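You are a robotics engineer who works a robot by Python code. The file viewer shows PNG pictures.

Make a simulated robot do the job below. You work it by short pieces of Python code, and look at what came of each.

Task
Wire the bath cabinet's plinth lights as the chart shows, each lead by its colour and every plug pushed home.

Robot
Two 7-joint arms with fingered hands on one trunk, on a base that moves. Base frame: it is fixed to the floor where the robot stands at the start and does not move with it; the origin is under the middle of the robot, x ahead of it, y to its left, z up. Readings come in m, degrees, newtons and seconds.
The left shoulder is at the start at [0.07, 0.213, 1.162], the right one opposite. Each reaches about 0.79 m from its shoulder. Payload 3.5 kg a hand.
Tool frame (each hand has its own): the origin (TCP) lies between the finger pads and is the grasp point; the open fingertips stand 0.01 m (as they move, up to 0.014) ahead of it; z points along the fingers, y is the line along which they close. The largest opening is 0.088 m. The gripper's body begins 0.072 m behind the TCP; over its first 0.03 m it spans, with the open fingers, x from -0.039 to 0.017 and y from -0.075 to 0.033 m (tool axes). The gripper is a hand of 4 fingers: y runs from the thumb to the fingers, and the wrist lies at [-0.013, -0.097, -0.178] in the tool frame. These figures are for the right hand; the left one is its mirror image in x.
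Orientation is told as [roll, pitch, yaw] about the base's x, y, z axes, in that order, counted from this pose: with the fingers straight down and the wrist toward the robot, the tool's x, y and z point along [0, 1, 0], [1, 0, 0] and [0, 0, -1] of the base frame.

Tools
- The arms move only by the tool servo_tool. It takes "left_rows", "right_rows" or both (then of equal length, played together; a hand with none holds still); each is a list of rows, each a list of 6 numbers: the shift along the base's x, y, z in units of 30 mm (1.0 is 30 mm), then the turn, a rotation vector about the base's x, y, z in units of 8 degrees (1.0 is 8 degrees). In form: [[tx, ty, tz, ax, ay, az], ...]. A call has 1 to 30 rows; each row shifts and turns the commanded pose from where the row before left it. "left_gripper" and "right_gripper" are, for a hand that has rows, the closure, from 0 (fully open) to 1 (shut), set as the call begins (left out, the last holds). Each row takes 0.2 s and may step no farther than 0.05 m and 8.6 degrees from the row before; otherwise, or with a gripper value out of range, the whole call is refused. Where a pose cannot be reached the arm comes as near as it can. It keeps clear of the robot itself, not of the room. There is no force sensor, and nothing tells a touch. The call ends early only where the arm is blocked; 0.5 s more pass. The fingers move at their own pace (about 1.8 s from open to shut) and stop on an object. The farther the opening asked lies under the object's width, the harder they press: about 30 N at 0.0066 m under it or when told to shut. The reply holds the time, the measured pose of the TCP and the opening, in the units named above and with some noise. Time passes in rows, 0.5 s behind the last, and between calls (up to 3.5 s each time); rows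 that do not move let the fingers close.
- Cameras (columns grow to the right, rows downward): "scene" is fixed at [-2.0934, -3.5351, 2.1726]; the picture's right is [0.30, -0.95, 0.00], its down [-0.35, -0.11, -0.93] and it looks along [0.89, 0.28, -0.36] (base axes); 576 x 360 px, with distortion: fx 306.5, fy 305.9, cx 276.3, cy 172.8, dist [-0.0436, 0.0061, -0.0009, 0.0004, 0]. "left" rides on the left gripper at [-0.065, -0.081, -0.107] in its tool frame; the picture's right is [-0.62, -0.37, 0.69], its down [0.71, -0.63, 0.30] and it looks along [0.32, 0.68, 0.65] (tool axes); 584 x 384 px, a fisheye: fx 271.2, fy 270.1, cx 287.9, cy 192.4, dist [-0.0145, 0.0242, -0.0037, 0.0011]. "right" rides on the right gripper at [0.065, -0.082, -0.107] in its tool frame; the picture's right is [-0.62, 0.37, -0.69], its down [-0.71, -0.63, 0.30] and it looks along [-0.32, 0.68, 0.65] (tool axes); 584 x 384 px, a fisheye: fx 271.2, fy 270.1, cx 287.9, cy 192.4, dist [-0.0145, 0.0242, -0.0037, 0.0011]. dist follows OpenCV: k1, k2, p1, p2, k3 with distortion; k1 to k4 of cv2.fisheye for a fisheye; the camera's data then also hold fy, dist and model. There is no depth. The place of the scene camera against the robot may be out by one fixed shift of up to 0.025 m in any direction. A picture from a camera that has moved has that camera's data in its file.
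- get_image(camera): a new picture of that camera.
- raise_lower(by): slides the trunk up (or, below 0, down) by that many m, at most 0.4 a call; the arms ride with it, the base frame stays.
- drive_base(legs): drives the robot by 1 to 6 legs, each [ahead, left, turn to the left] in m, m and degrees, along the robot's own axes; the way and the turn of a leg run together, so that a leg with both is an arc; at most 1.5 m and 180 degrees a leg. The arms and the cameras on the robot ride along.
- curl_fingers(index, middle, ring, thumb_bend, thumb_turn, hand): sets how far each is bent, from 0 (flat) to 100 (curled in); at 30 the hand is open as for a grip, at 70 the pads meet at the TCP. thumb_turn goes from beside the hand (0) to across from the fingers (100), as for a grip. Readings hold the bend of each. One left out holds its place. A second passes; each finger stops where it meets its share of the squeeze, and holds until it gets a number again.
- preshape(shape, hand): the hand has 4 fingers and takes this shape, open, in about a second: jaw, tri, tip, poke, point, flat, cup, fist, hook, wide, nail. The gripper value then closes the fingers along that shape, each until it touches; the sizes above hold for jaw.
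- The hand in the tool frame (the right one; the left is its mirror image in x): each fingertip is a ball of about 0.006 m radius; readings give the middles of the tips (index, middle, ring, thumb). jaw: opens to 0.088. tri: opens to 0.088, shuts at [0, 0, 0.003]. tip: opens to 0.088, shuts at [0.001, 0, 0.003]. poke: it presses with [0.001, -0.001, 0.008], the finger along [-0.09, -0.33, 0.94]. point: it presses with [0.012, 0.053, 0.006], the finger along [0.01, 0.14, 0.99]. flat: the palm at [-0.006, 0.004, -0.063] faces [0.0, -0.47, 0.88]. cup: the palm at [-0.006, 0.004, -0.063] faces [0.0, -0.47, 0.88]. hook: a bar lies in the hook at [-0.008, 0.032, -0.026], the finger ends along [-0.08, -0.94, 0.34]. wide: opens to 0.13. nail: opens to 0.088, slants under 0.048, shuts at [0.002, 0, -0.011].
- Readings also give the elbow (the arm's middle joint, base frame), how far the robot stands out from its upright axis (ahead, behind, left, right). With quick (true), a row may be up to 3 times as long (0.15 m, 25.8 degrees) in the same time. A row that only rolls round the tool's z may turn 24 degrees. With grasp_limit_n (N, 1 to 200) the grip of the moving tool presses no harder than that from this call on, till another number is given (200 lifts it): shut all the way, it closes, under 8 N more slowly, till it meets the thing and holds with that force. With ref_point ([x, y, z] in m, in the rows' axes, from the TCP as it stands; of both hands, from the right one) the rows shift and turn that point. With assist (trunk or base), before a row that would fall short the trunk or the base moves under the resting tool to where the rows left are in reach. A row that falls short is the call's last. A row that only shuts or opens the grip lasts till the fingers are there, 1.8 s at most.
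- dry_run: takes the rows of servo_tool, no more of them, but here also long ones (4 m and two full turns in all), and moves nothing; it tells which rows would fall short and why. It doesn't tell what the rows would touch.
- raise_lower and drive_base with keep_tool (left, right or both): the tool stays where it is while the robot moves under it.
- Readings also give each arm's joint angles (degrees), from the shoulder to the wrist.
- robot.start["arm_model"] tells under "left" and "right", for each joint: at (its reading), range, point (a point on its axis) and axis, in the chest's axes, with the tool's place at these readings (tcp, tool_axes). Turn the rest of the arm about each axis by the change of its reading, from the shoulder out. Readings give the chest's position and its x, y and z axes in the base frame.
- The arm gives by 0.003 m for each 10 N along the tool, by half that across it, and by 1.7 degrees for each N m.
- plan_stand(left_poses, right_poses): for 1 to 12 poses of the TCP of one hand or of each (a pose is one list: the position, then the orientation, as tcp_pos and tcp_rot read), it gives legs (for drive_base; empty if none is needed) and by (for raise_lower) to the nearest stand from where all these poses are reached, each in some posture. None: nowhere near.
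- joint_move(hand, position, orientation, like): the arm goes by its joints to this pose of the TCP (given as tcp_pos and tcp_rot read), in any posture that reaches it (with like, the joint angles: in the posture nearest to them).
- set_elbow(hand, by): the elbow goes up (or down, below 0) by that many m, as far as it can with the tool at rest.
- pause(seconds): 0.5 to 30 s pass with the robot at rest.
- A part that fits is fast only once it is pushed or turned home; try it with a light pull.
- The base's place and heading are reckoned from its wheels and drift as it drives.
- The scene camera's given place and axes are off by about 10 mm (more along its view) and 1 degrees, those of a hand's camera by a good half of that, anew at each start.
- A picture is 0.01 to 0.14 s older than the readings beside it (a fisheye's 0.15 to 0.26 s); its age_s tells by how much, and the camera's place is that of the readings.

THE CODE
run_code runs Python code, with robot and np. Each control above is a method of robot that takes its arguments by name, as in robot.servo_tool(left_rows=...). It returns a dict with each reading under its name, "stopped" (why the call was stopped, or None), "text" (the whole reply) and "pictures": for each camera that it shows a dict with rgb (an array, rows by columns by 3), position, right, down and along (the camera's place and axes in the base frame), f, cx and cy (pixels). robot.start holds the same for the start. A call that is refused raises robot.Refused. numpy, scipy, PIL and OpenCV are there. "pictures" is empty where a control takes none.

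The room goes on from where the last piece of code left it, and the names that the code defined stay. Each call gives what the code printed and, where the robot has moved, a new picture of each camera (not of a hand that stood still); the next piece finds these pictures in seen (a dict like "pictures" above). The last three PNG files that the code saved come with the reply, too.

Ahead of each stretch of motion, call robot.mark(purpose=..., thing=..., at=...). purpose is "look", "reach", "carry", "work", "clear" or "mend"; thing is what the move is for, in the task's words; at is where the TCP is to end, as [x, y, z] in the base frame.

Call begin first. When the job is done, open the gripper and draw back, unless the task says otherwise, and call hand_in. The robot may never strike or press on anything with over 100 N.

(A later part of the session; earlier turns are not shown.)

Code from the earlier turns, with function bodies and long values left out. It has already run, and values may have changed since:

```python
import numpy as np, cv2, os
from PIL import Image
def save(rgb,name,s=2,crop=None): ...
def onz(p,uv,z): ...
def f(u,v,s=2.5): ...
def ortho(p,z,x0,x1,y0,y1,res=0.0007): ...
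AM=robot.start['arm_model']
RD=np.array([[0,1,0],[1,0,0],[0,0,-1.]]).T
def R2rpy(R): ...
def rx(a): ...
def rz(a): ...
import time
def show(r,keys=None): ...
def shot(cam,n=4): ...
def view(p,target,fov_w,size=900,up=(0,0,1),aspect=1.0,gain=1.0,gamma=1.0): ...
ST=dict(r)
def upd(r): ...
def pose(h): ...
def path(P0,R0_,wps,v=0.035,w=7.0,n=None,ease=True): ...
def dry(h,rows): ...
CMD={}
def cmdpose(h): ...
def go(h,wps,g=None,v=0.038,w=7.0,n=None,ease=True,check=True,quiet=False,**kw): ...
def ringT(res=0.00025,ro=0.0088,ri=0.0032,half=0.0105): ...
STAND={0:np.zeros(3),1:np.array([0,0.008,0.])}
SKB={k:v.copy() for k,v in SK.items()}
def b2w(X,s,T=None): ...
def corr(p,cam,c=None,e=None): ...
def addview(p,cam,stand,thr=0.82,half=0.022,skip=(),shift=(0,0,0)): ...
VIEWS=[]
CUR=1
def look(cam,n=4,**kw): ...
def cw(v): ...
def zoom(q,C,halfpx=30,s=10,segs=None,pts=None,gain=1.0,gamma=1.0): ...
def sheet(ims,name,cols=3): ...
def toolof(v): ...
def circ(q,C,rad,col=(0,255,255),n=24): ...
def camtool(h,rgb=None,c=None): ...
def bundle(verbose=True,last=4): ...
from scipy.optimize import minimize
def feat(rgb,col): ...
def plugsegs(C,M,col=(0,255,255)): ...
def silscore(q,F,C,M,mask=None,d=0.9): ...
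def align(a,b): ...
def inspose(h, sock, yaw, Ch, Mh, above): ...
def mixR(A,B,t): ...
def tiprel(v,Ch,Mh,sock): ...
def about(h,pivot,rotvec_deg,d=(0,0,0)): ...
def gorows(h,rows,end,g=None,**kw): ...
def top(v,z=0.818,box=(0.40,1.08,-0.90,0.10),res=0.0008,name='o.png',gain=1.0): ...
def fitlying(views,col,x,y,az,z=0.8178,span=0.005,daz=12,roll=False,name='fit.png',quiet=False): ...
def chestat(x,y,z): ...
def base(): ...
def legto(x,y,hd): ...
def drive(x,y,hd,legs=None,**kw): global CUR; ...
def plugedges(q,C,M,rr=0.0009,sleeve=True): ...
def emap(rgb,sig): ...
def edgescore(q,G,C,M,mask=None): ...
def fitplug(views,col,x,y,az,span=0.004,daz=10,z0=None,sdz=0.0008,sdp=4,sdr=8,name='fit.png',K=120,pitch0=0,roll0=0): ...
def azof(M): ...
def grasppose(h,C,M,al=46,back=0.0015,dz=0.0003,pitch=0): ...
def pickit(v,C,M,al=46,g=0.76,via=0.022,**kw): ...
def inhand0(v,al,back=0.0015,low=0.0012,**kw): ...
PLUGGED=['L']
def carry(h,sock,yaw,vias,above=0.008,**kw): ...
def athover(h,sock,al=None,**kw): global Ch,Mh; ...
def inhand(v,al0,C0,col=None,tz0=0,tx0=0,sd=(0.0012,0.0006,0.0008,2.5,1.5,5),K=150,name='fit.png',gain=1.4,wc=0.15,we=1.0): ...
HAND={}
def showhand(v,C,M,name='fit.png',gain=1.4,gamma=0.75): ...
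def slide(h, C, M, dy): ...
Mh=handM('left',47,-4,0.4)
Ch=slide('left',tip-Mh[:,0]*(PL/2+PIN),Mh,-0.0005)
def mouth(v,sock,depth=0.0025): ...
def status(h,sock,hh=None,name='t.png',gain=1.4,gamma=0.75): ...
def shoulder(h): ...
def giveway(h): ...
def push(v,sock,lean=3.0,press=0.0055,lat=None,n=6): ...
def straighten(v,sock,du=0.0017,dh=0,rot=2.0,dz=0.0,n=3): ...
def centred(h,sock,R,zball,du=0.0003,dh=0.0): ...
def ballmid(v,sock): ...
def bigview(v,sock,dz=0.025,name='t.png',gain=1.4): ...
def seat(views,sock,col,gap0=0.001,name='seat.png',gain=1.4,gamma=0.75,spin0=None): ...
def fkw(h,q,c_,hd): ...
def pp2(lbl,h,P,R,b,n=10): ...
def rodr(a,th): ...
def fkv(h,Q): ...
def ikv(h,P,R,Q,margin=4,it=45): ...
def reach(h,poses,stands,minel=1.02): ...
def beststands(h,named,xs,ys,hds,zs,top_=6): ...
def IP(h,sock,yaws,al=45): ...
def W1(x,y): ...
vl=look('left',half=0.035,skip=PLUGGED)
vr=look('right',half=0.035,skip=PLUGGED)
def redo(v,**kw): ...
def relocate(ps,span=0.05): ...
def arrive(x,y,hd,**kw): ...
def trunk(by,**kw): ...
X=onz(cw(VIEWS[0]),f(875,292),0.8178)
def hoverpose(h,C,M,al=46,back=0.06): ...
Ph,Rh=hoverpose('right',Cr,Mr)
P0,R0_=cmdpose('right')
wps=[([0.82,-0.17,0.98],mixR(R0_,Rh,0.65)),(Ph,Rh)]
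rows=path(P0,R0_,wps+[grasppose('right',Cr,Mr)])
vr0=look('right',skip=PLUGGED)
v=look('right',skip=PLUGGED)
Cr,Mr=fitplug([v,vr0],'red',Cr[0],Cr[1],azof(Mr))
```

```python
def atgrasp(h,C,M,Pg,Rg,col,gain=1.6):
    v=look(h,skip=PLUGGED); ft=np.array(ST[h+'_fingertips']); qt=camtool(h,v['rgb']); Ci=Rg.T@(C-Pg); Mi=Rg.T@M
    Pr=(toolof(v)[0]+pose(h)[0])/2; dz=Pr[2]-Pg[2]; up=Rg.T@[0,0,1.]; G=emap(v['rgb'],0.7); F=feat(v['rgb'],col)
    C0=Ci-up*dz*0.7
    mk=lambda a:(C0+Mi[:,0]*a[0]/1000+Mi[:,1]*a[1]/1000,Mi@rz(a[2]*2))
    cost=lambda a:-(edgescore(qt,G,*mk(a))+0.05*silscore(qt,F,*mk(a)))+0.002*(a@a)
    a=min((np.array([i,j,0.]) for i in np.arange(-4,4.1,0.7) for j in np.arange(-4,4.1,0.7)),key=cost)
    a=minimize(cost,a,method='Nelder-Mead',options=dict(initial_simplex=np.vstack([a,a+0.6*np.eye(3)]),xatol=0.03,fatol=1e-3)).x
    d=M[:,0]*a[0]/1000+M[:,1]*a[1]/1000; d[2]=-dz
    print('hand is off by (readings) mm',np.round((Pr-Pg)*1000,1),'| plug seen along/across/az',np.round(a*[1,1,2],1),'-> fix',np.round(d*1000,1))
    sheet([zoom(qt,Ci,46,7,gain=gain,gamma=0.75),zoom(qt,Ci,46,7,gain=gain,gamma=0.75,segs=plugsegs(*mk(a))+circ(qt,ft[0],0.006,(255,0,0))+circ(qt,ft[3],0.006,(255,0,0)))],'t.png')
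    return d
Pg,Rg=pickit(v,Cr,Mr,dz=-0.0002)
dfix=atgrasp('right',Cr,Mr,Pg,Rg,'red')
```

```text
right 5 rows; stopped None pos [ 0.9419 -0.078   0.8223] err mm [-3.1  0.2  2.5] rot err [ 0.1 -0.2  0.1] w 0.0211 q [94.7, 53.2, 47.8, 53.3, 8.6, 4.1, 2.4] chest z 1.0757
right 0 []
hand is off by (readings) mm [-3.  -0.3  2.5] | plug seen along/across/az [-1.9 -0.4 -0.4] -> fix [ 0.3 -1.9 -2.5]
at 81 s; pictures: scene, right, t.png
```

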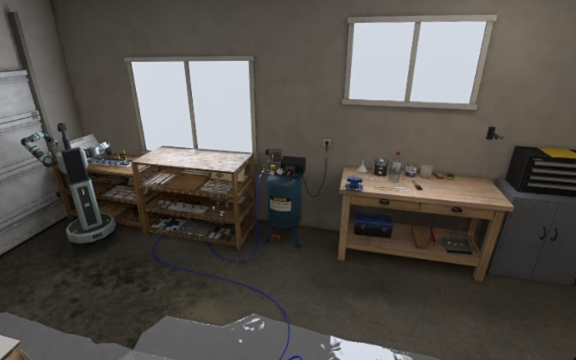

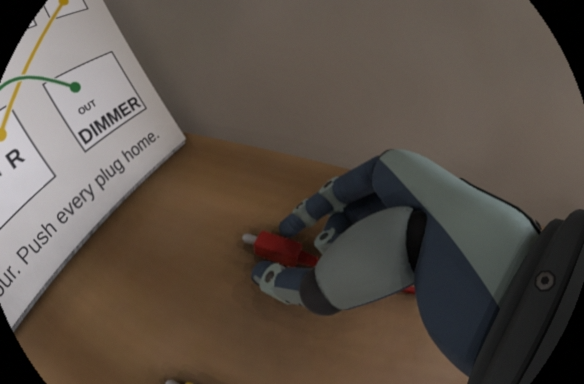

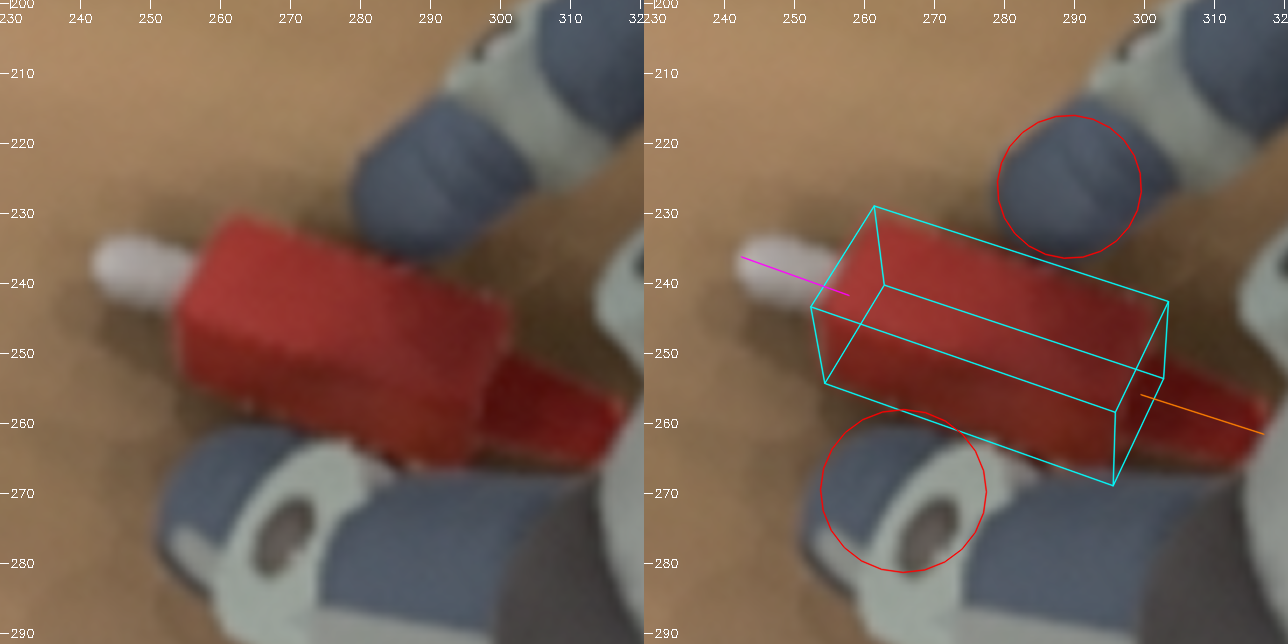

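```python
def closeon(h,d,al,col,gain=1.5):
    global Ch,Mh
    P0,R0_=CMD[h]; rows=[list(map(float,np.array(d)/0.03))+[0,0,0]]
    gorows(h,rows,(P0+d,R0_)) if abs(d[2])>0.002 else None
    if abs(d[2])>0.002: gorows(h,[[0]*6]*4,(P0+d,R0_),g=1.0)
    else: gorows(h,rows+[[0]*6]*3,(P0+d,R0_),g=1.0)
    v=look(h,skip=PLUGGED); print(ST[h+'_fingertips'])
    Ch,Mh=inhand0(v,al,col=col,sd=(0.0015,0.0005,0.001,1.5,1.5,4),gain=gain); HAND['g']=(Ch.copy(),HAND['ang'].copy()); return v
vg=closeon('right',dfix*[1,0.6,1],47,'red')
```

```text
right 1 rows; stopped None pos [ 0.9418 -0.079   0.8219] err [-3.5  0.3  4.6] w 0.0206 q [94.3, 53.0, 47.8, 52.6, 8.3, 3.6, 2.6] chest z 1.0747
right 4 rows; stopped None pos [ 0.9419 -0.0784  0.8212] err [-3.4  0.9  3.9] w 0.0046 q [94.3, 53.0, 47.8, 52.7, 8.2, 3.9, 2.5] chest z 1.0746
right 0 []
[[0.0008, 0.01, 0.0041], [-0.0068, -0.0027, -0.0432], [-0.0212, -0.0063, -0.0486], [0.0002, -0.007, 0.0017]]
in hand: d(mm) [-1.7 -0.2  1.5] alpha,tz,tx [46.6 -0.7 -3.7] tip [0.0139 0.001  0.021 ]
at 83 s; pictures: scene, right, fit.png
```

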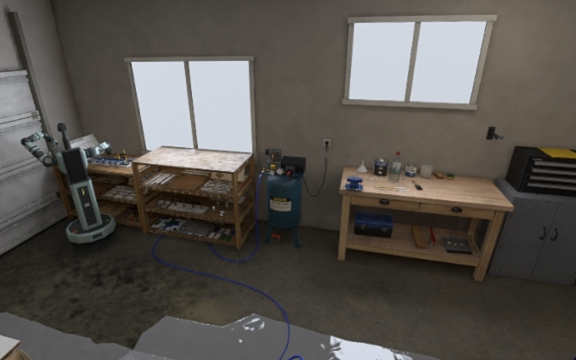

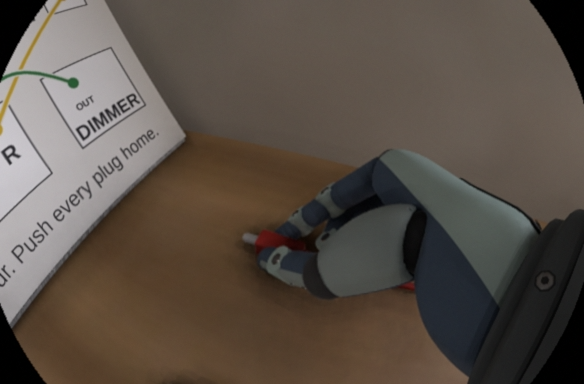

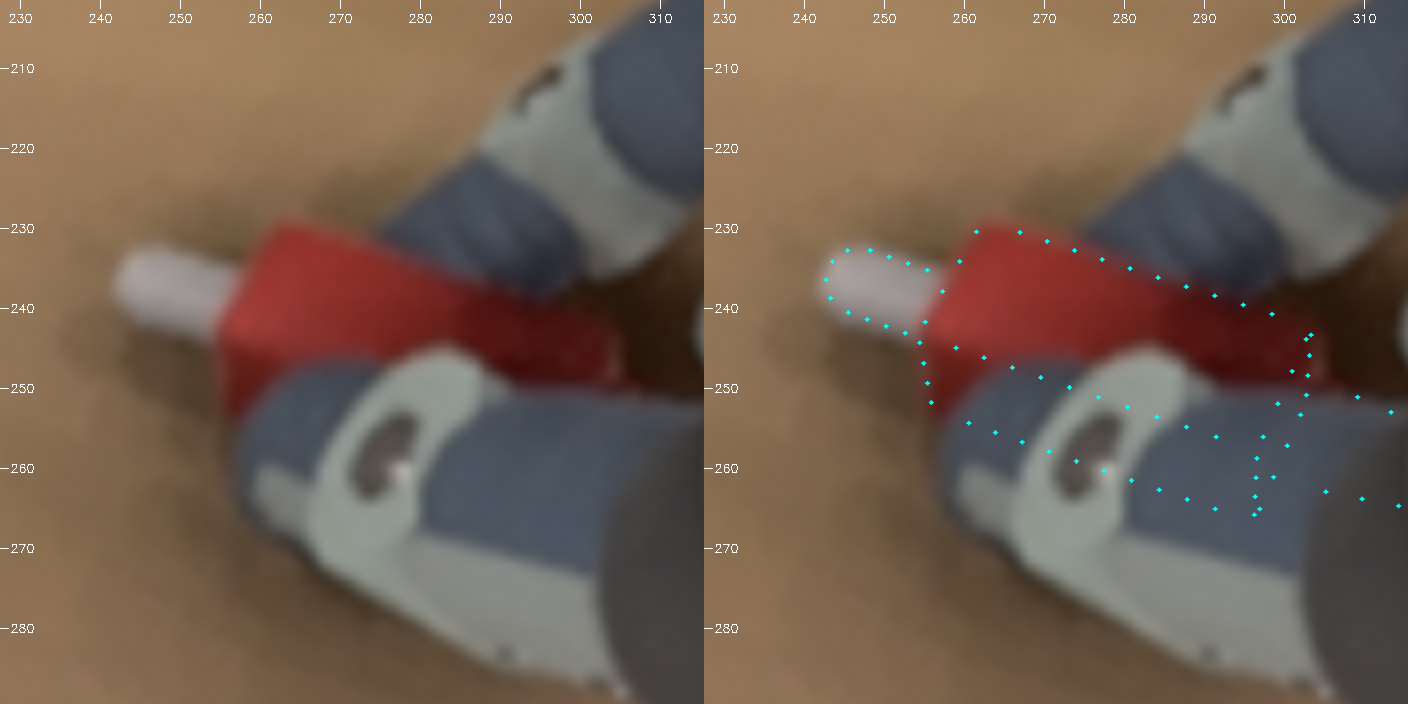

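```python
CMD['right']=(CMD['right'][0]+[-0.002,0,0.002],CMD['right'][1]) if False else CMD['right']
P0,R0_=CMD['right']; print(b2w(SKB['IN'],CUR),b2w(SKB['L'],CUR),b2w(SKB['DOORL'],CUR))
def RR(yaw,roll): return rz(yaw)@rx(roll)@RD
for yaw in (130,140,150):
    Ph,Rh=inspose('right','IN',yaw,Ch,Mh,0.009)
    wps=[([0.94,-0.10,0.90],RR(0,32)),([0.90,-0.22,1.02],RR(35,0)),([0.85,-0.38,1.07],RR(90,-30)),([0.83,-0.47,1.01],RR(yaw-5,-43)),([0.805,-0.495,0.925],Rh),(Ph,Rh)]
    rows=path(P0,R0_,wps,v=0.045,w=8); print(yaw,len(rows),dry('right',rows) if len(rows)<=30 else '')
```

```text
[ 0.7594 -0.4814  0.858 ] [ 0.7578 -0.4474  0.858 ] [ 0.6783 -0.6366  0.8581]
130 26 right hand would fall short: row 21, 22 (row 21: joint 1, 5 at its end (1 is at the shoulder); short by 0.02 m and 6.0 degrees; another posture of the arm reaches the last pose; with assist the robot looks for a place from which the rows are in reach)
140 27 right hand would fall short: row 21, 22, 23 (row 21: joint 1, 5 at its end (1 is at the shoulder); short by 0.019 m and 8.0 degrees; another posture of the arm reaches the last pose; with assist the robot looks for a place from which the rows are in reach)
150 28 right hand would fall short: row 21, 22, 23, 24 (row 21: joint 1, 5 at its end (1 is at the shoulder); short by 0.014 m and 7.0 degrees; another posture of the arm reaches the last pose; with assist the robot looks for a place from which the rows are in reach)
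at 83 s; pictures: scene
```

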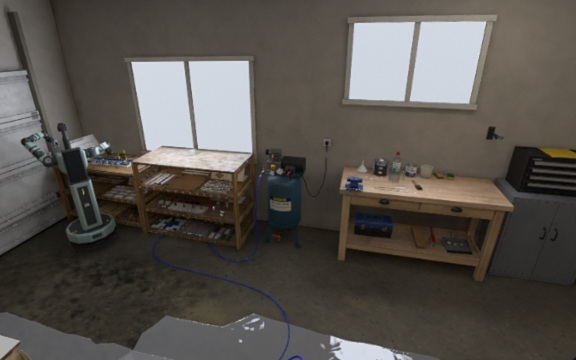

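```python
import itertools
t0=time.time(); ok=[]
for yaw,z3,(y3,r3),(x4,y4,z4,dy4,r4) in itertools.product((130,145),(1.04,1.08),((70,-20),(100,-35),(110,-10)),((0.84,-0.46,1.0,-10,-43),(0.85,-0.50,0.98,-5,-25),(0.83,-0.44,0.97,-15,-43),(0.86,-0.48,1.0,-25,-43))):
    Ph,Rh=inspose('right','IN',yaw,Ch,Mh,0.009)
    wps=[([0.94,-0.10,0.90],RR(0,32)),([0.90,-0.22,1.01],RR(y3*0.4,0)),([0.86,-0.37,z3],RR(y3,r3)),([x4,y4,z4],RR(yaw+dy4,r4)),([0.805,-0.495,0.925],Rh),(Ph,Rh)]
    rows=path(P0,R0_,wps,v=0.045,w=8)
    if len(rows)>30: continue
    t=dry('right',rows); key=(yaw,z3,y3,r3,x4,y4,z4,dy4,r4)
    if 'every' in t: ok.append((key,wps)); print(key,len(rows),'OK')
    elif len(ok)==0 and time.time()-t0<15: print(key,t[28:120])
    if time.time()-t0>100: break
print(time.time()-t0)
```

```text
(130, 1.04, 70, -20, 0.84, -0.46, 1.0, -10, -43)  row 21, 22 (row 21: joint 1, 5 at its end (1 is at the shoulder); short by 0.01 m and 4.0 d
(130, 1.04, 70, -20, 0.85, -0.5, 0.98, -5, -25)  row 19, 20, 21, 24 (row 19: joint 1, 5 at its end (1 is at the shoulder); short by 0.003 m 
(130, 1.04, 70, -20, 0.83, -0.44, 0.97, -15, -43)  row 21, 22 (row 21: joint 1, 5 at its end (1 is at the shoulder); short by 0.007 m and 1.0 
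(130, 1.04, 70, -20, 0.86, -0.48, 1.0, -25, -43)  row 21, 22, 23 (row 21: joint 1, 5 at its end (1 is at the shoulder); short by 0.011 m and 
(130, 1.04, 100, -35, 0.84, -0.46, 1.0, -10, -43)  row 21, 22 (row 21: joint 1, 5 at its end (1 is at the shoulder); short by 0.015 m and 3.0 
(130, 1.04, 100, -35, 0.85, -0.5, 0.98, -5, -25)  row 21, 22, 23, 24, 25, 26 (row 21: joint 1, 5 at its end (1 is at the shoulder); short by 
(130, 1.04, 100, -35, 0.83, -0.44, 0.97, -15, -43)  row 21, 22, 23, 24 (row 21: joint 1, 5 at its end (1 is at the shoulder); short by 0.009 m 
(130, 1.04, 100, -35, 0.86, -0.48, 1.0, -25, -43)  row 22, 23, 24, 25, 26 (row 22: joint 1, 5 at its end (1 is at the shoulder); short by 0.00
(130, 1.04, 110, -10, 0.84, -0.46, 1.0, -10, -43)  row 23, 24 (row 23: joint 1, 5 at its end (1 is at the shoulder); short by 0.024 m and 7.0 
(130, 1.04, 110, -10, 0.85, -0.5, 0.98, -5, -25)  row 20, 21, 22, 23, 24, 25, 26 (row 20: joint 1, 7 at its end (1 is at the shoulder); short
(130, 1.04, 110, -10, 0.83, -0.44, 0.97, -15, -43)  row 23, 24 (row 23: joint 1, 5 at its end (1 is at the shoulder); short by 0.006 m and 1.0 
(130, 1.04, 110, -10, 0.86, -0.48, 1.0, -25, -43)  row 24, 25, 26 (row 24: joint 1, 5 at its end (1 is at the shoulder); short by 0.011 m and 
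(130, 1.08, 70, -20, 0.84, -0.46, 1.0, -10, -43)  row 21, 22 (row 21: joint 1, 5 at its end (1 is at the shoulder); short by 0.012 m and 4.0 
(130, 1.08, 70, -20, 0.85, -0.5, 0.98, -5, -25)  row 19, 20, 21, 24 (row 19: joint 1, 5 at its end (1 is at the shoulder); short by 0.013 m 
45.372018337249756
at 83 s; pictures: scene
```

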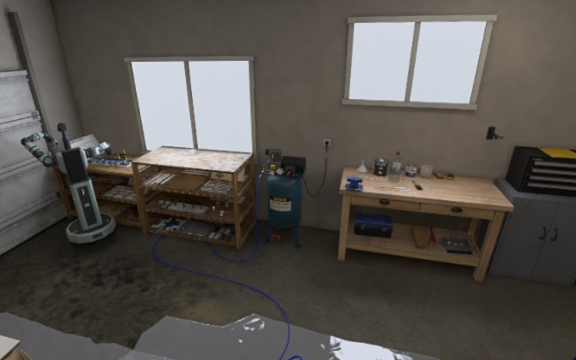

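```python
def fam(h,P,R,b=None,n=300,margin=3,k=9):
    b=[*base(),ST['chest position'][2]] if b is None else b
    rg=np.array(AM[h]['range']); Q=rg[:,0]+(rg[:,1]-rg[:,0])*np.random.default_rng(0).random((n,7))
    A=rz(-b[2]); c_=chestat(b[0],b[1],b[3])
    Q,e,pts=ikv(h,np.tile(A@(np.array(P)-c_),(n,1)),np.tile(A@R,(n,1,1)),Q,margin,70); g=e<0.001
    Q=Q[g]; el=pts[g,3]@A+c_; o=np.argsort(Q[:,0]); last=None
    for i in o:
        if last is None or np.abs(Q[i]-last).max()>22: print('   ',np.round(Q[i]).astype(int).tolist(),np.round(el[i],2)); last=Q[i]
    return Q
for yaw in (115,135):
    print(yaw); fam('right',*inspose('right','IN',yaw,Ch,Mh,0.0))
print('heading 40'); fam('right',*inspose('right','IN',135,Ch,Mh,0.0),b=(0.138,-0.4025,38,1.075));
```

```text
115
    [-14, 128, 83, 104, -81, -20, -132] [ 0.59 -0.55  1.23]
    [8, 131, 81, 107, -59, -29, -138] [ 0.55 -0.6   1.24]
    [30, 134, 81, 110, -35, -34, -146] [ 0.51 -0.65  1.23]
    [50, 137, 83, 111, -10, -37, -156] [ 0.47 -0.7   1.2 ]
    [71, 138, 86, 111, 18, -36, -166] [ 0.45 -0.73  1.14]
    [166, 52, -97, 104, -81, -20, -132] [ 0.59 -0.55  1.23]
135
    [-3, 121, 84, 86, -81, -43, -130] [ 0.59 -0.59  1.2 ]
    [22, 125, 83, 93, -51, -54, -144] [ 0.55 -0.64  1.21]
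    [41, 128, 85, 97, -20, -59, -160] [ 0.52 -0.67  1.2 ]
    [73, 128, 91, 95, 41, -56, 169] [ 0.5  -0.71  1.12]
    [90, 126, 92, 90, 65, -50, 157] [ 0.5  -0.71  1.08]
heading 40
    [-63, 85, -114, 90, 59, -43, 167] [ 0.51 -0.76  1.07]
    [-45, 135, 133, 84, -81, -32, -123] [ 0.58 -0.61  1.2 ]
    [-44, 85, -130, 89, 62, -42, 165] [ 0.51 -0.76  1.06]
    [-44, 135, 134, 85, -79, -34, -124] [ 0.58 -0.61  1.2 ]
    [-42, 85, -132, 89, 63, -42, 165] [ 0.51 -0.76  1.06]
    [-37, 131, 137, 88, -68, -40, -129] [ 0.57 -0.64  1.21]
    [-34, 84, -138, 88, 65, -41, 164] [ 0.52 -0.75  1.05]
    [-32, 128, 139, 89, -59, -43, -133] [ 0.56 -0.65  1.21]
    [-30, 84, -142, 88, 66, -40, 164] [ 0.52 -0.75  1.05]
    [-27, 126, 140, 91, -52, -45, -136] [ 0.55 -0.67  1.21]
    [-27, 83, -144, 88, 67, -40, 163] [ 0.52 -0.75  1.05]
    [-25, 125, 141, 92, -49, -46, -138] [ 0.55 -0.67  1.21]
    [-8, 116, 144, 95, -18, -51, -154] [ 0.52 -0.72  1.19]
    [10, 108, 144, 95, 11, -51, -169] [ 0.51 -0.75  1.15]
    [95, 95, 86, 90, 55, -44, 169] [ 0.51 -0.76  1.07]
    [126, 95, 59, 89, 60, -43, 166] [ 0.51 -0.76  1.06]
    [135, 45, -47, 84, -81, -32, -123] [ 0.58 -0.61  1.2 ]
    [135, 95, 51, 89, 62, -42, 166] [ 0.51 -0.76  1.06]
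    [135, 45, -47, 84, -81, -33, -123] [ 0.58 -0.61  1.2 ]
    [135, 95, 51, 89, 62, -42, 166] [ 0.51 -0.76  1.06]
    [135, 45, -47, 84, -81, -33, -123] [ 0.58 -0.61  1.2 ]
    [137, 95, 49, 89, 62, -42, 165] [ 0.51 -0.76  1.06]
    [137, 46, -46, 85, -77, -35, -125] [ 0.58 -0.62  1.2 ]
    [137, 95, 49, 89, 63, -42, 165] [ 0.51 -0.76  1.06]
    [138, 46, -45, 85, -76, -35, -125] [ 0.58 -0.62  1.2 ]
    [153, 54, -40, 91, -52, -45, -136] [ 0.55 -0.67  1.21]
    [165, 60, -37, 94, -30, -50, -147] [ 0.53 -0.7   1.2 ]
    [167, 99, 26, 86, 72, -37, 161] [ 0.52 -0.75  1.04]
    [167, 61, -37, 94, -27, -50, -149] [ 0.53 -0.71  1.2 ]
    [167, 99, 26, 86, 72, -37, 161] [ 0.52 -0.75  1.04]
at 83 s; pictures: none, as the robot has not moved
```

```python
def iknear(h,P,R,q,b=None):
    b=[*base(),ST['chest position'][2]] if b is None else b; A=rz(-b[2]); c_=chestat(b[0],b[1],b[3])
    Q,e,pts=ikv(h,(A@(np.array(P)-c_))[None],(A@R)[None],np.array([q],float),3,80); return Q[0],e[0]
def jsim(h,q0,q1,n=9):
    b=[*base(),ST['chest position'][2]]; A=rz(-b[2]); c_=chestat(b[0],b[1],b[3]); t=np.linspace(0,1,n)[:,None]
    p,r_,pts,_=fkv(h,q0*(1-t)+q1*t)
    for i in range(n): print('  tcp',np.round(p[i]@A+c_,3),'rpy',np.round(R2rpy(A.T@r_[i])),'wrist',np.round(pts[i,5]@A+c_,2),'j5',np.round(pts[i,4]@A+c_,2),'elbow',np.round(pts[i,3]@A+c_,2))
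q0=np.array(ST['right_joint angles'])
M1=([0.92,-0.17,0.99],RR(15,22)); q1,e=iknear('right',*M1,q0); print(np.round(q1),e)
for M2 in (([0.84,-0.48,1.04],RR(130,-43)),):
    q2,e=iknear('right',*M2,[35,122,83,85,-35,-52,-150]); print(np.round(q2),e); jsim('right',q1,q2)
```

```text
[135.  55.  33.  58.  45. -16. -29.] 1.5385683833110252e-14
[  33.  129.  109.   74.  -26.  -74. -130.] 3.860456350799024e-14
  tcp [ 0.92 -0.17  0.99] rpy [22. -0. 15.] wrist [ 0.85 -0.27  1.15] j5 [ 0.8  -0.29  1.2 ] elbow [ 0.63 -0.45  1.19]
  tcp [ 0.891 -0.17   0.907] rpy [27.  3. 30.] wrist [ 0.86 -0.29  1.07] j5 [ 0.82 -0.32  1.11] elbow [ 0.65 -0.47  1.13]
  tcp [ 0.872 -0.198  0.854] rpy [31. -0. 42.] wrist [ 0.87 -0.34  1.  ] j5 [ 0.82 -0.37  1.05] elbow [ 0.65 -0.5   1.09]
  tcp [ 0.864 -0.247  0.828] rpy [31. -9. 51.] wrist [ 0.87 -0.4   0.96] j5 [ 0.82 -0.44  1.  ] elbow [ 0.64 -0.55  1.07]
  tcp [ 0.865 -0.312  0.827] rpy [ 24. -18.  59.] wrist [ 0.87 -0.48  0.95] j5 [ 0.81 -0.51  0.98] elbow [ 0.62 -0.59  1.06]
  tcp [ 0.868 -0.381  0.852] rpy [ 10. -26.  72.] wrist [ 0.86 -0.55  0.97] j5 [ 0.8  -0.57  1.  ] elbow [ 0.6  -0.63  1.08]
  tcp [ 0.867 -0.442  0.902] rpy [-11. -27.  90.] wrist [ 0.85 -0.61  1.02] j5 [ 0.78 -0.63  1.04] elbow [ 0.57 -0.65  1.11]
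  tcp [ 0.859 -0.478  0.969] rpy [-31. -17. 111.] wrist [ 0.83 -0.64  1.09] j5 [ 0.76 -0.66  1.1 ] elbow [ 0.55 -0.66  1.16]
  tcp [ 0.84 -0.48  1.04] rpy [-43.   0. 130.] wrist [ 0.82 -0.63  1.18] j5 [ 0.75 -0.65  1.17] elbow [ 0.53 -0.65  1.22]
at 83 s; pictures: none, as the robot has not moved
```

```python
def turnframe(P,R,dhd):
    b=base(); c=np.array([b[0],b[1],0]); A=rz(dhd); return c+A@(np.array(P)-c),A@R
P0,R0_=CMD['right']
for dh,yaw in ((-26,130),(-32,130),(-32,140)):
    Ph,Rh=inspose('right','IN',yaw,Ch,Mh,0.009); Pe,_=inspose('right','IN',yaw,Ch,Mh,-0.012)
    wa=[([0.935,-0.095,0.90],RR(5,32)),([0.83,-0.07,1.08],RR(70,-10))]
    wb=[([0.84,-0.48,1.02],RR(yaw-10,-40)),([0.805,-0.495,0.925],Rh),(Ph,Rh),(Pe,Rh)]
    ra=path(P0,R0_,wa,v=0.048,w=8.4,ease=False); rb=path(*wa[-1],[turnframe(p_,r_,-dh) for p_,r_ in wb],v=0.048,w=8.4,ease=False)
    print(dh,yaw,turnframe(*wa[-1],dh)[0],len(ra),len(rb),dry('right',ra+rb))
```

```text
-26 130 [ 0.9057 -0.407   1.08  ] 11 14 every row is in reach
-32 130 [ 0.901  -0.4873  1.08  ] 11 15 every row is in reach
-32 140 [ 0.901  -0.4873  1.08  ] 11 16 every row is in reach
at 83 s; pictures: scene
```

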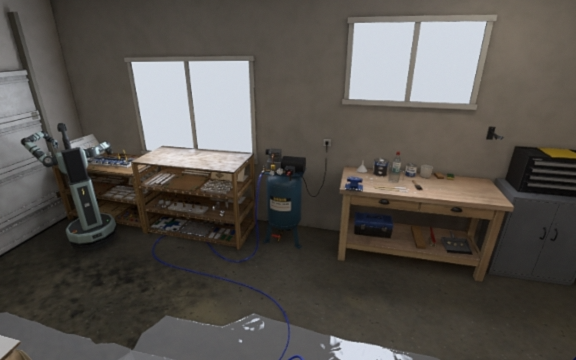

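```python
robot.mark(purpose='carry',thing='red plug to hub socket IN',at=[0.76,-0.48,0.89])
wa=[([0.935,-0.10,0.90],RR(5,32)),([0.86,-0.17,1.07],RR(70,-10))]
Ph,Rh=inspose('right','IN',130,Ch,Mh,0.009); wb=[([0.84,-0.49,1.0],RR(120,-40)),([0.805,-0.495,0.925],Rh),(Ph,Rh)]
ra=path(P0,R0_,wa,v=0.048,w=8.4,ease=False); rb=path(*wa[-1],[turnframe(p_,r_,27) for p_,r_ in wb],v=0.048,w=8.4,ease=False); t=dry('right',ra+rb); print(t)
if 'every' in t:
    go('right',wa,v=0.042,w=8)
    b=base(); vl,vr=arrive(b[0],b[1],b[2]-27)
    save(vl['rgb'],'l.png',2.5)
```

```text
every row is in reach
right 14 rows; stopped None pos [ 0.8564 -0.1715  1.0685] err mm [-3.6 -1.5 -1.5] rot err [ 0.1  0.4 -0.2] w 0.0062 q [152.7, 43.6, 15.5, 65.4, 41.5, -36.3, -77.6] chest z 1.0772
stopped None
left_tcp_pos [0.5101, -0.0888, 1.1064]
left_tcp_rot [-0.2, 0.2, -12.0]
right_tcp_pos [0.882, -0.516, 1.0689]
right_tcp_rot [-9.6, 0.0, 43.4]
robot x, y, heading [0.1416, -0.4041, 32.7]
chest position [0.1445, -0.4032, 1.0771]
relocated: score 3.30 [-2.7 -7.2 -1.9]
left 9 ['DOORR', 'E', 'D', 'COUT', 'DIMMER', 'R', 'DIM', '4', '3']
right 0 []
('left', [-3.8, 3.6, 0.2], [-0.23, -0.27, 0.23]) ('right', [1.4, -0.0, 3.3], [0.66, -0.62, -0.18]) sd [[0.3, 0.3, 0.5], [0.2, 0.3, 0.5]]
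stand 4 [-1.9  -7.43 -1.66] z 0.858
  right 3 8 rms 0.05 max 0.08 [ 0.3  1.2 -1.2] [ 0.01 -0.06  0.12]
  left 4 9 rms 0.04 max 0.11 [0.  0.  0.5] [-0.05 -0.    0.  ]
at 89 s; pictures: scene, right, left, l.png
```

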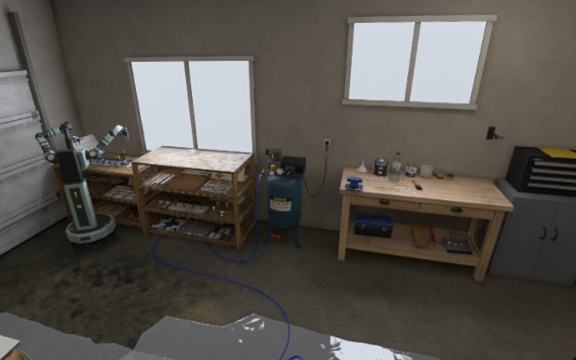

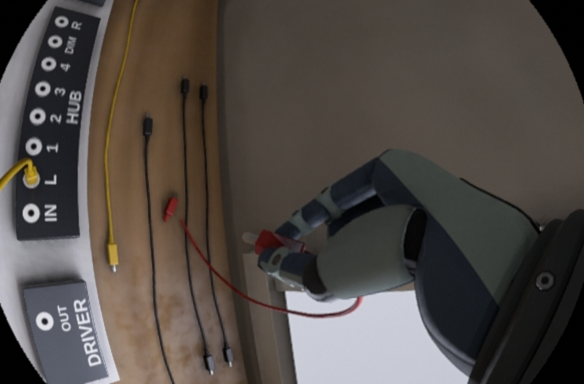

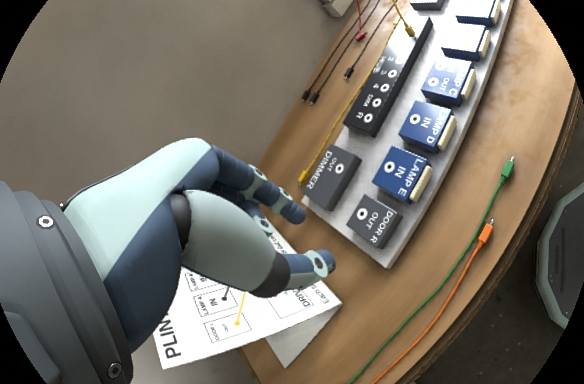

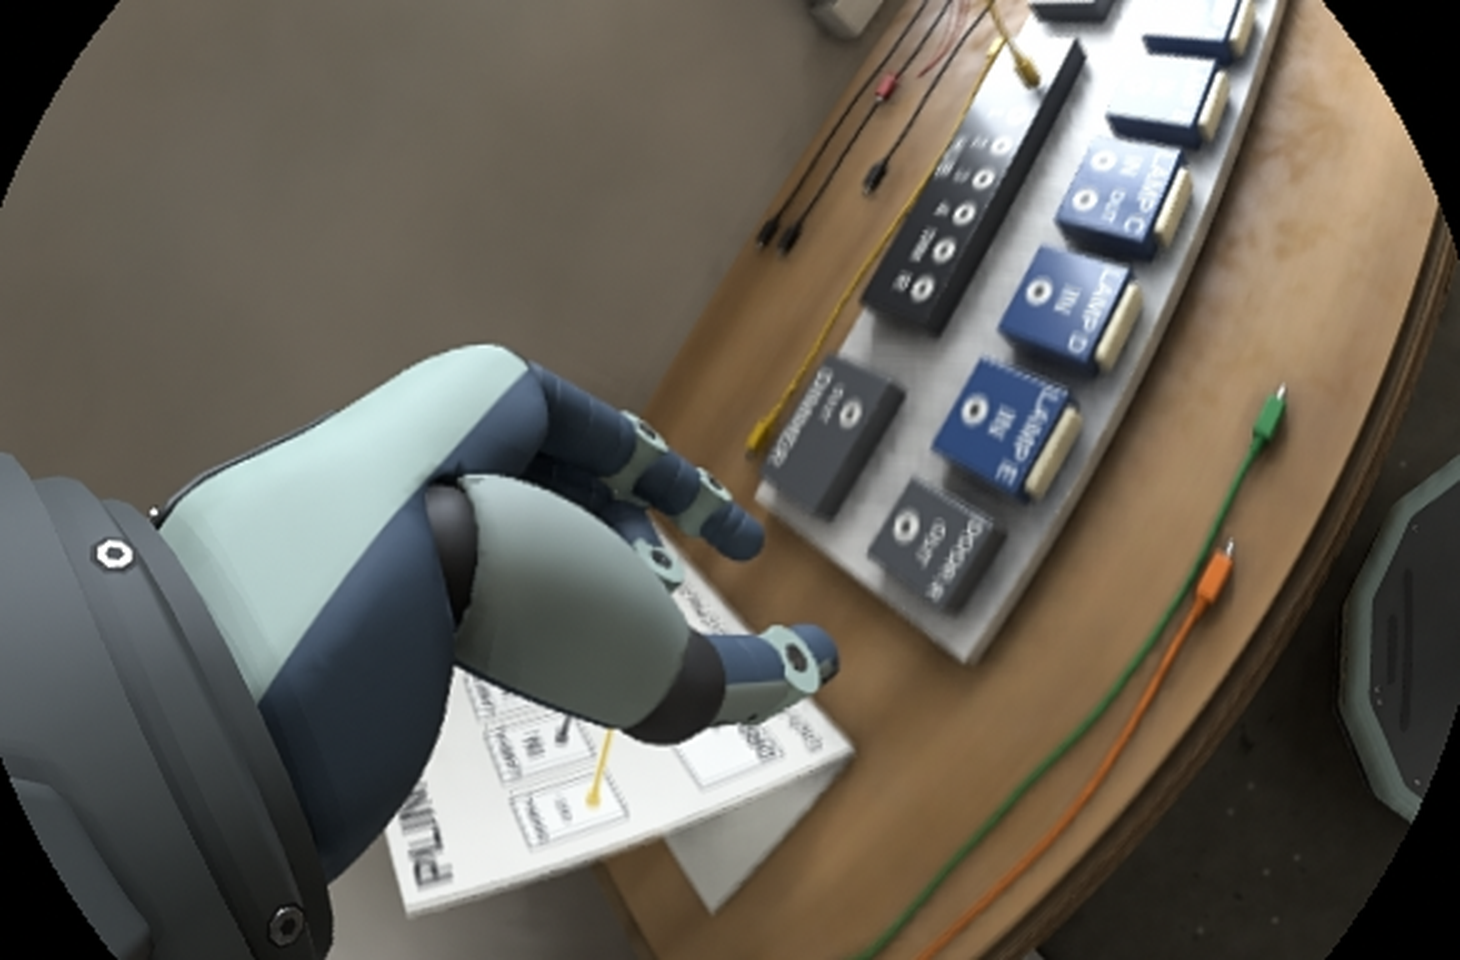

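```python
vl['obs']={}; vr['obs']={}
vl=look('left',skip=PLUGGED); vr=look('right',skip=PLUGGED); bundle(last=2)
save(vr['rgb'],'r.png',2.2); save(vl['rgb'],'l.png',4,(280,0,520,200))
```

```text
left 10 ['DOORR', 'E', 'D', 'COUT', 'CIN', 'DIMMER', 'R', 'DIM', '4', '3']
right 8 ['R', 'DIM', '4', '3', '2', '1', 'IN', 'DRIVER']
('left', [-3.7, 3.6, 0.3], [-0.2, -0.27, 0.25]) ('right', [1.4, -0.0, 3.5], [0.66, -0.62, -0.16]) sd [[0.3, 0.3, 0.5], [0.2, 0.3, 0.5]]
stand 4 [-2.85 -1.57 -1.17] z 0.858
  left 4 10 rms 0.04 max 0.09 [-0.5 -0.2  0.2] [-0.03  0.01 -0.07]
  right 4 8 rms 0.02 max 0.05 [0.5 0.2 0.3] [ 0.07 -0.03  0.  ]
at 90 s; pictures: r.png, l.png
```

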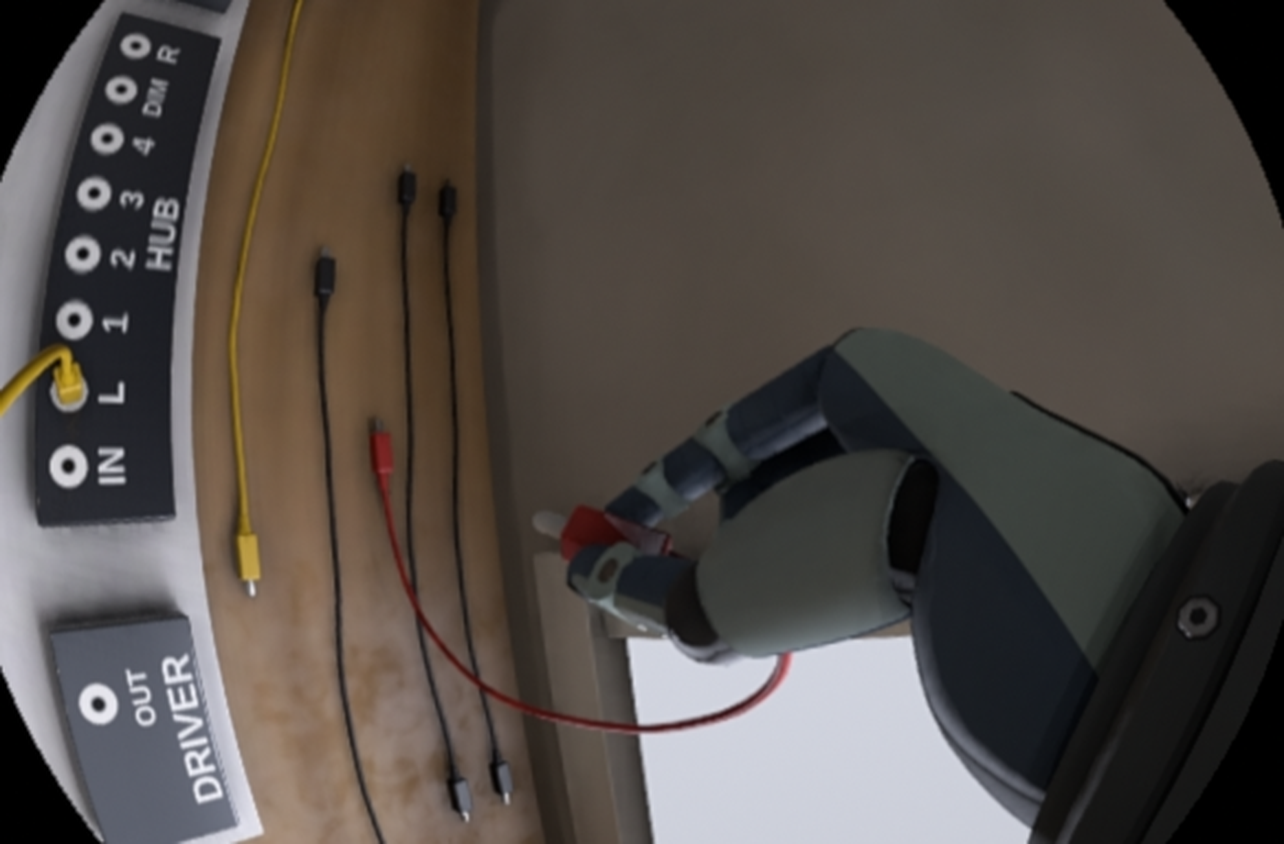

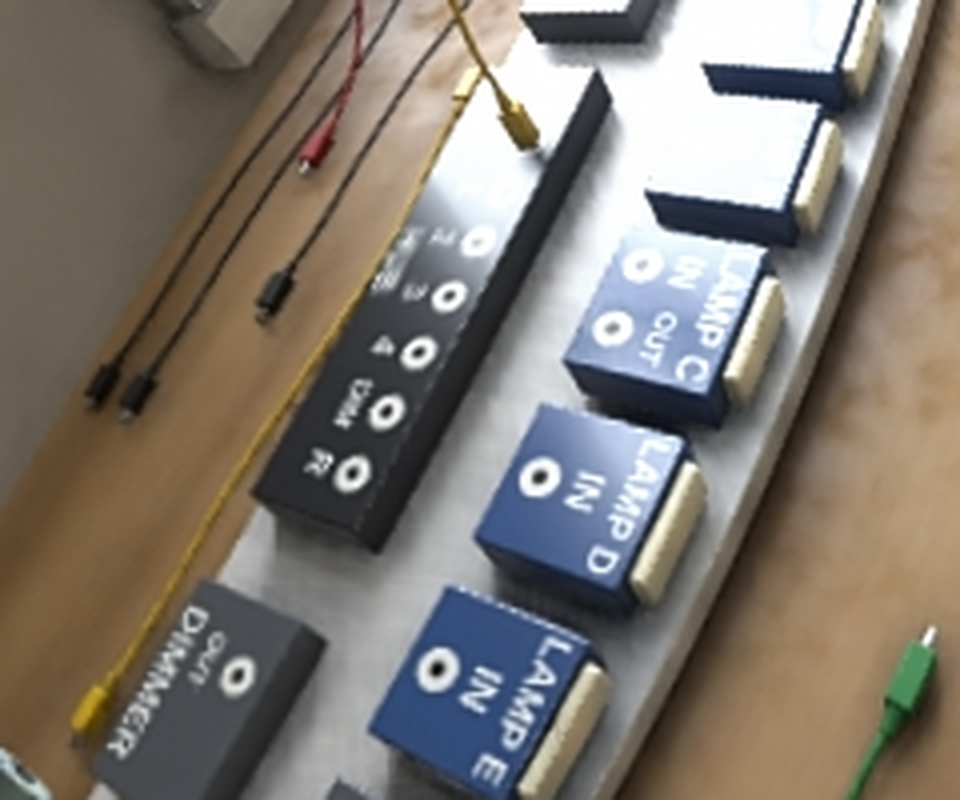

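```python
s3=[w for w in VIEWS if w['stand']==3 and w['obs']]
for w in s3[:2]: w['obs']={}
def athover(h,sock,col,gain=1.6,**kw):
    global Ch,Mh
    v=look(h,6,skip=PLUGGED); bundle(last=1); Cg,ag=HAND['g']
    ft=np.array(v['st'][h+'_fingertips']); print('tips',ft[0],ft[3]); C0=Cg.copy(); C0[1]=(C0[1]+(ft[0,1]+ft[3,1])/2)/2
    a=dict(sd=(0.001,0.0004,0.0007,3,1.0,6),we=0.7,gain=gain); a.update(kw)
    Ch,Mh=inhand(v,ag[0]-1,C0,col,ag[1],ag[2],**a); tiprel(v,Ch,Mh,sock); return v
Ph,Rh=inspose('right','IN',130,Ch,Mh,0.009); S=b2w(SKB['IN'],CUR)
r=go('right',[([0.85,-0.495,1.0],RR(112,-38)),([0.805,-0.49,0.925],Rh),(Ph,Rh)],w=7.5)
```

```text
right 16 rows; stopped None pos [ 0.7588 -0.4745  0.891 ] err mm [ 1.6  1.3 -0.7] rot err [-0.   0.3  0.1] w 0.0064 q [163.7, 63.6, -19.0, 98.4, -10.0, -43.8, -152.2] chest z 1.0762
at 94 s; pictures: scene, right
```

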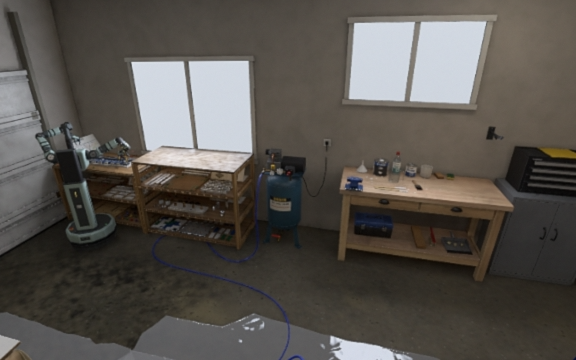

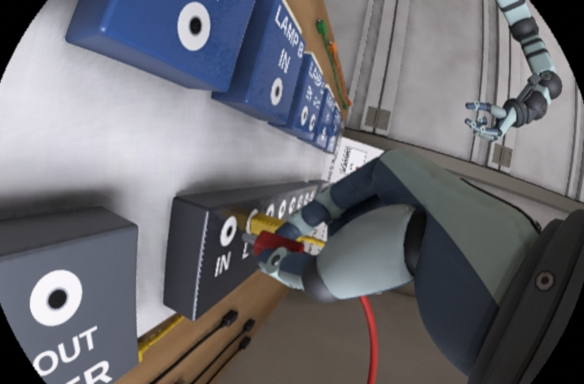

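```python
vh=athover('right','IN','red'); vl=look('left',skip=PLUGGED+['IN'])
save(vh['rgb'],'r.png',2); save(vl['rgb'],'l.png',4,(280,0,520,200))
```

```text
right 8 ['COUT', 'CIN', 'B', 'A', '3', '2', 'IN', 'DRIVER']
('left', [-3.8, 3.7, 0.4], [-0.19, -0.26, 0.26]) ('right', [1.3, -0.1, 3.6], [0.64, -0.58, -0.16]) sd [[0.3, 0.3, 0.5], [0.2, 0.3, 0.4]]
stand 4 [-2.68 -1.71 -1.15] z 0.8579
  right 4 8 rms 0.07 max 0.17 [-0.1  0.4 -0.1] [ 0.09 -0.05 -0.04]
tips [0.0002 0.0091 0.0022] [ 0.0002 -0.0083  0.0014]
in hand: d(mm) [ 0.  -0.3  0.4] alpha,tz,tx [43.6 -1.  -7.1] tip [0.0144 0.0002 0.0205]
tip - socket (mm) [0.1 0.7 8.9] axis [-0.038 -0.037 -0.999]
left 11 ['DOORR', 'E', 'D', 'COUT', 'CIN', 'B', 'DIMMER', 'R', 'DIM', '4', '3']
at 94 s; pictures: fit.png, r.png, l.png
```

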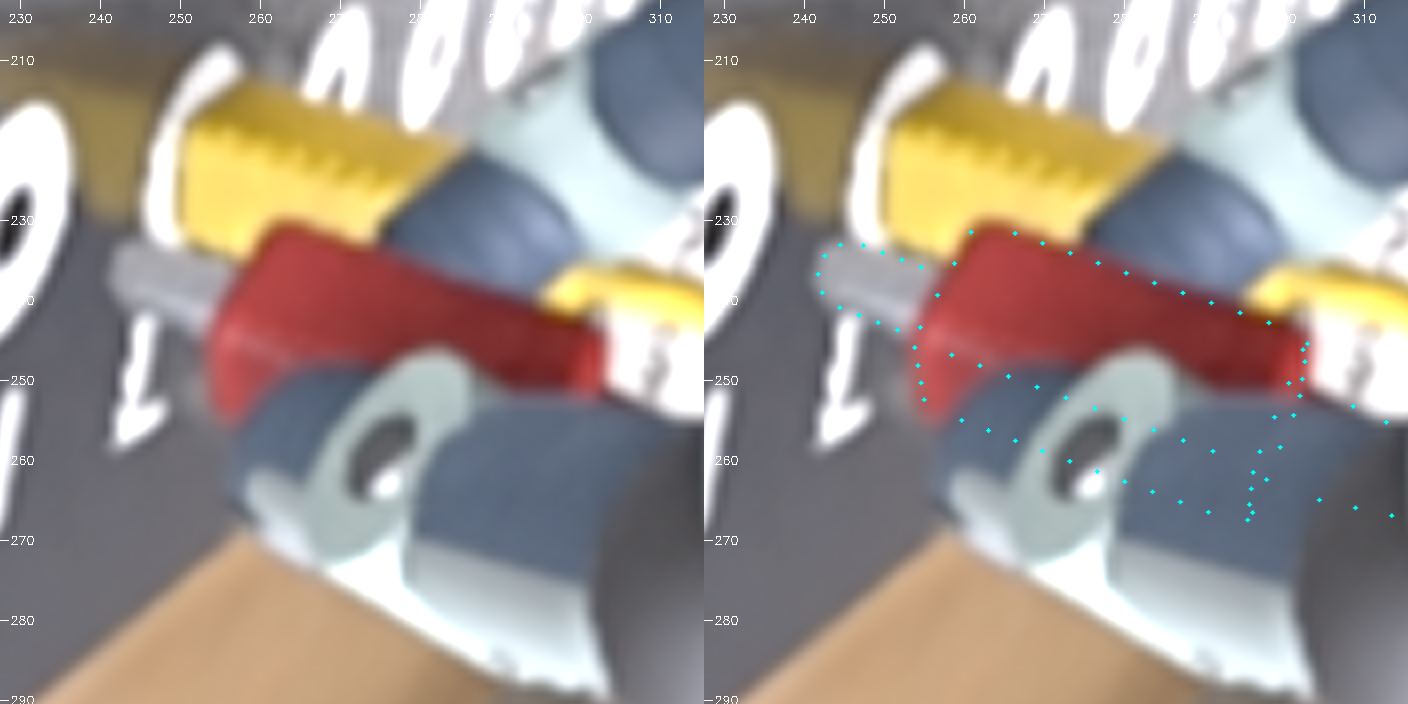

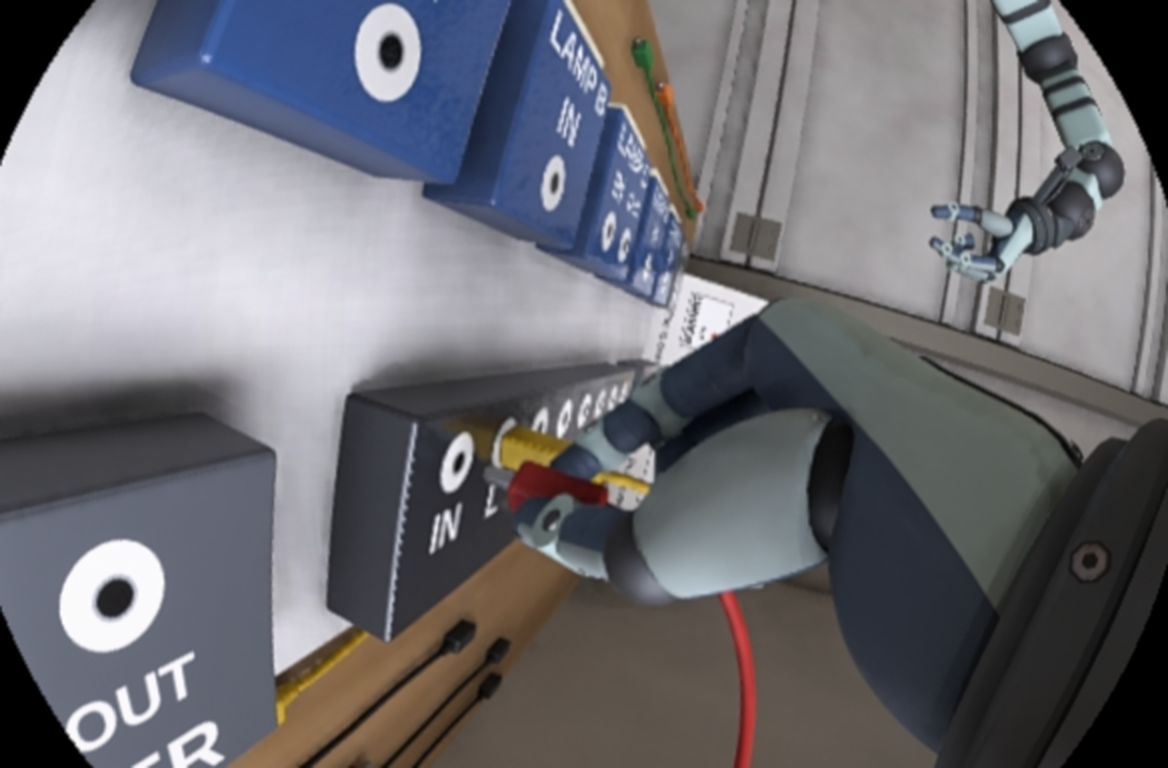

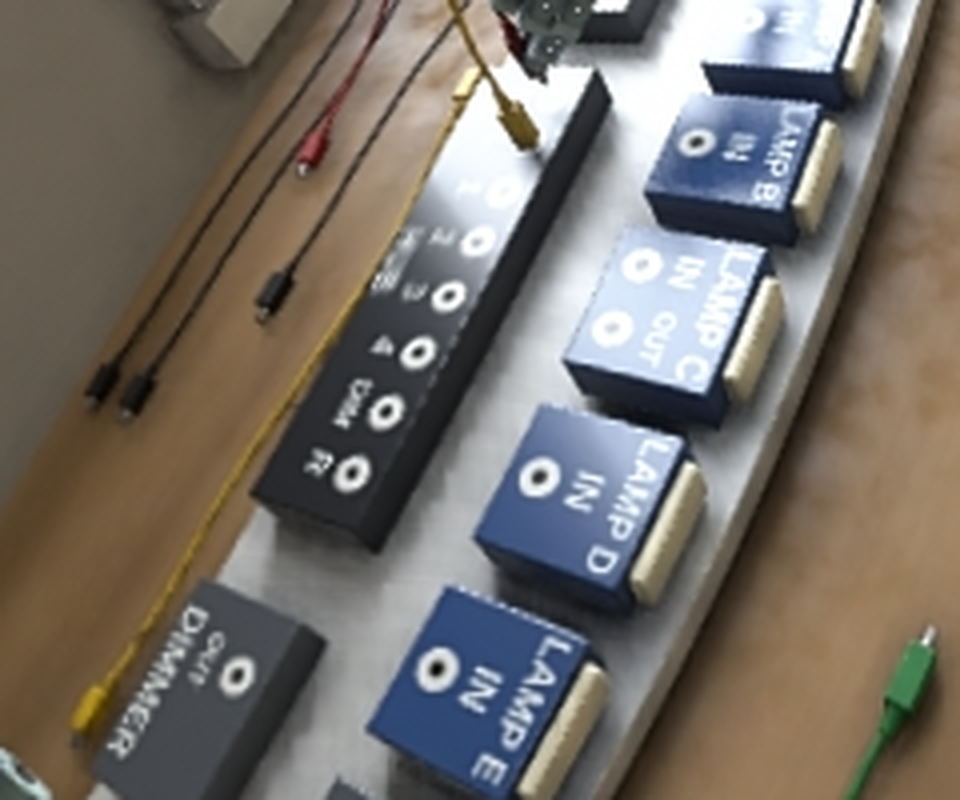

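```python
v=mouth(vh,'IN',0.0045)
```

```text
right 4 rows; stopped None pos [ 0.7578 -0.4748  0.8808] err mm [1.1 1.  2.8] rot err [-0.  -0.2  0.1] w 0.0064 q [160.7, 62.5, -23.1, 98.9, -20.3, -41.3, -151.8] chest z 1.0762
right 3 ['B', 'A', 'DRIVER']
hand-cmd mm [-0.8 -0.1  2.7] | balls (u,h,z) mm: index [ 9.   3.9 21.2] thumb [-9.2  4.2 19.4] mid [-0.1  4.1 20.3] e [ 0.8  0.5 -0.4]
tip - socket (mm) [-0.6  0.  -1.8] axis [ 0.003 -0.001 -1.   ]
drawn upright with gap mm 8.2
at 95 s; pictures: scene, right, t.png
```

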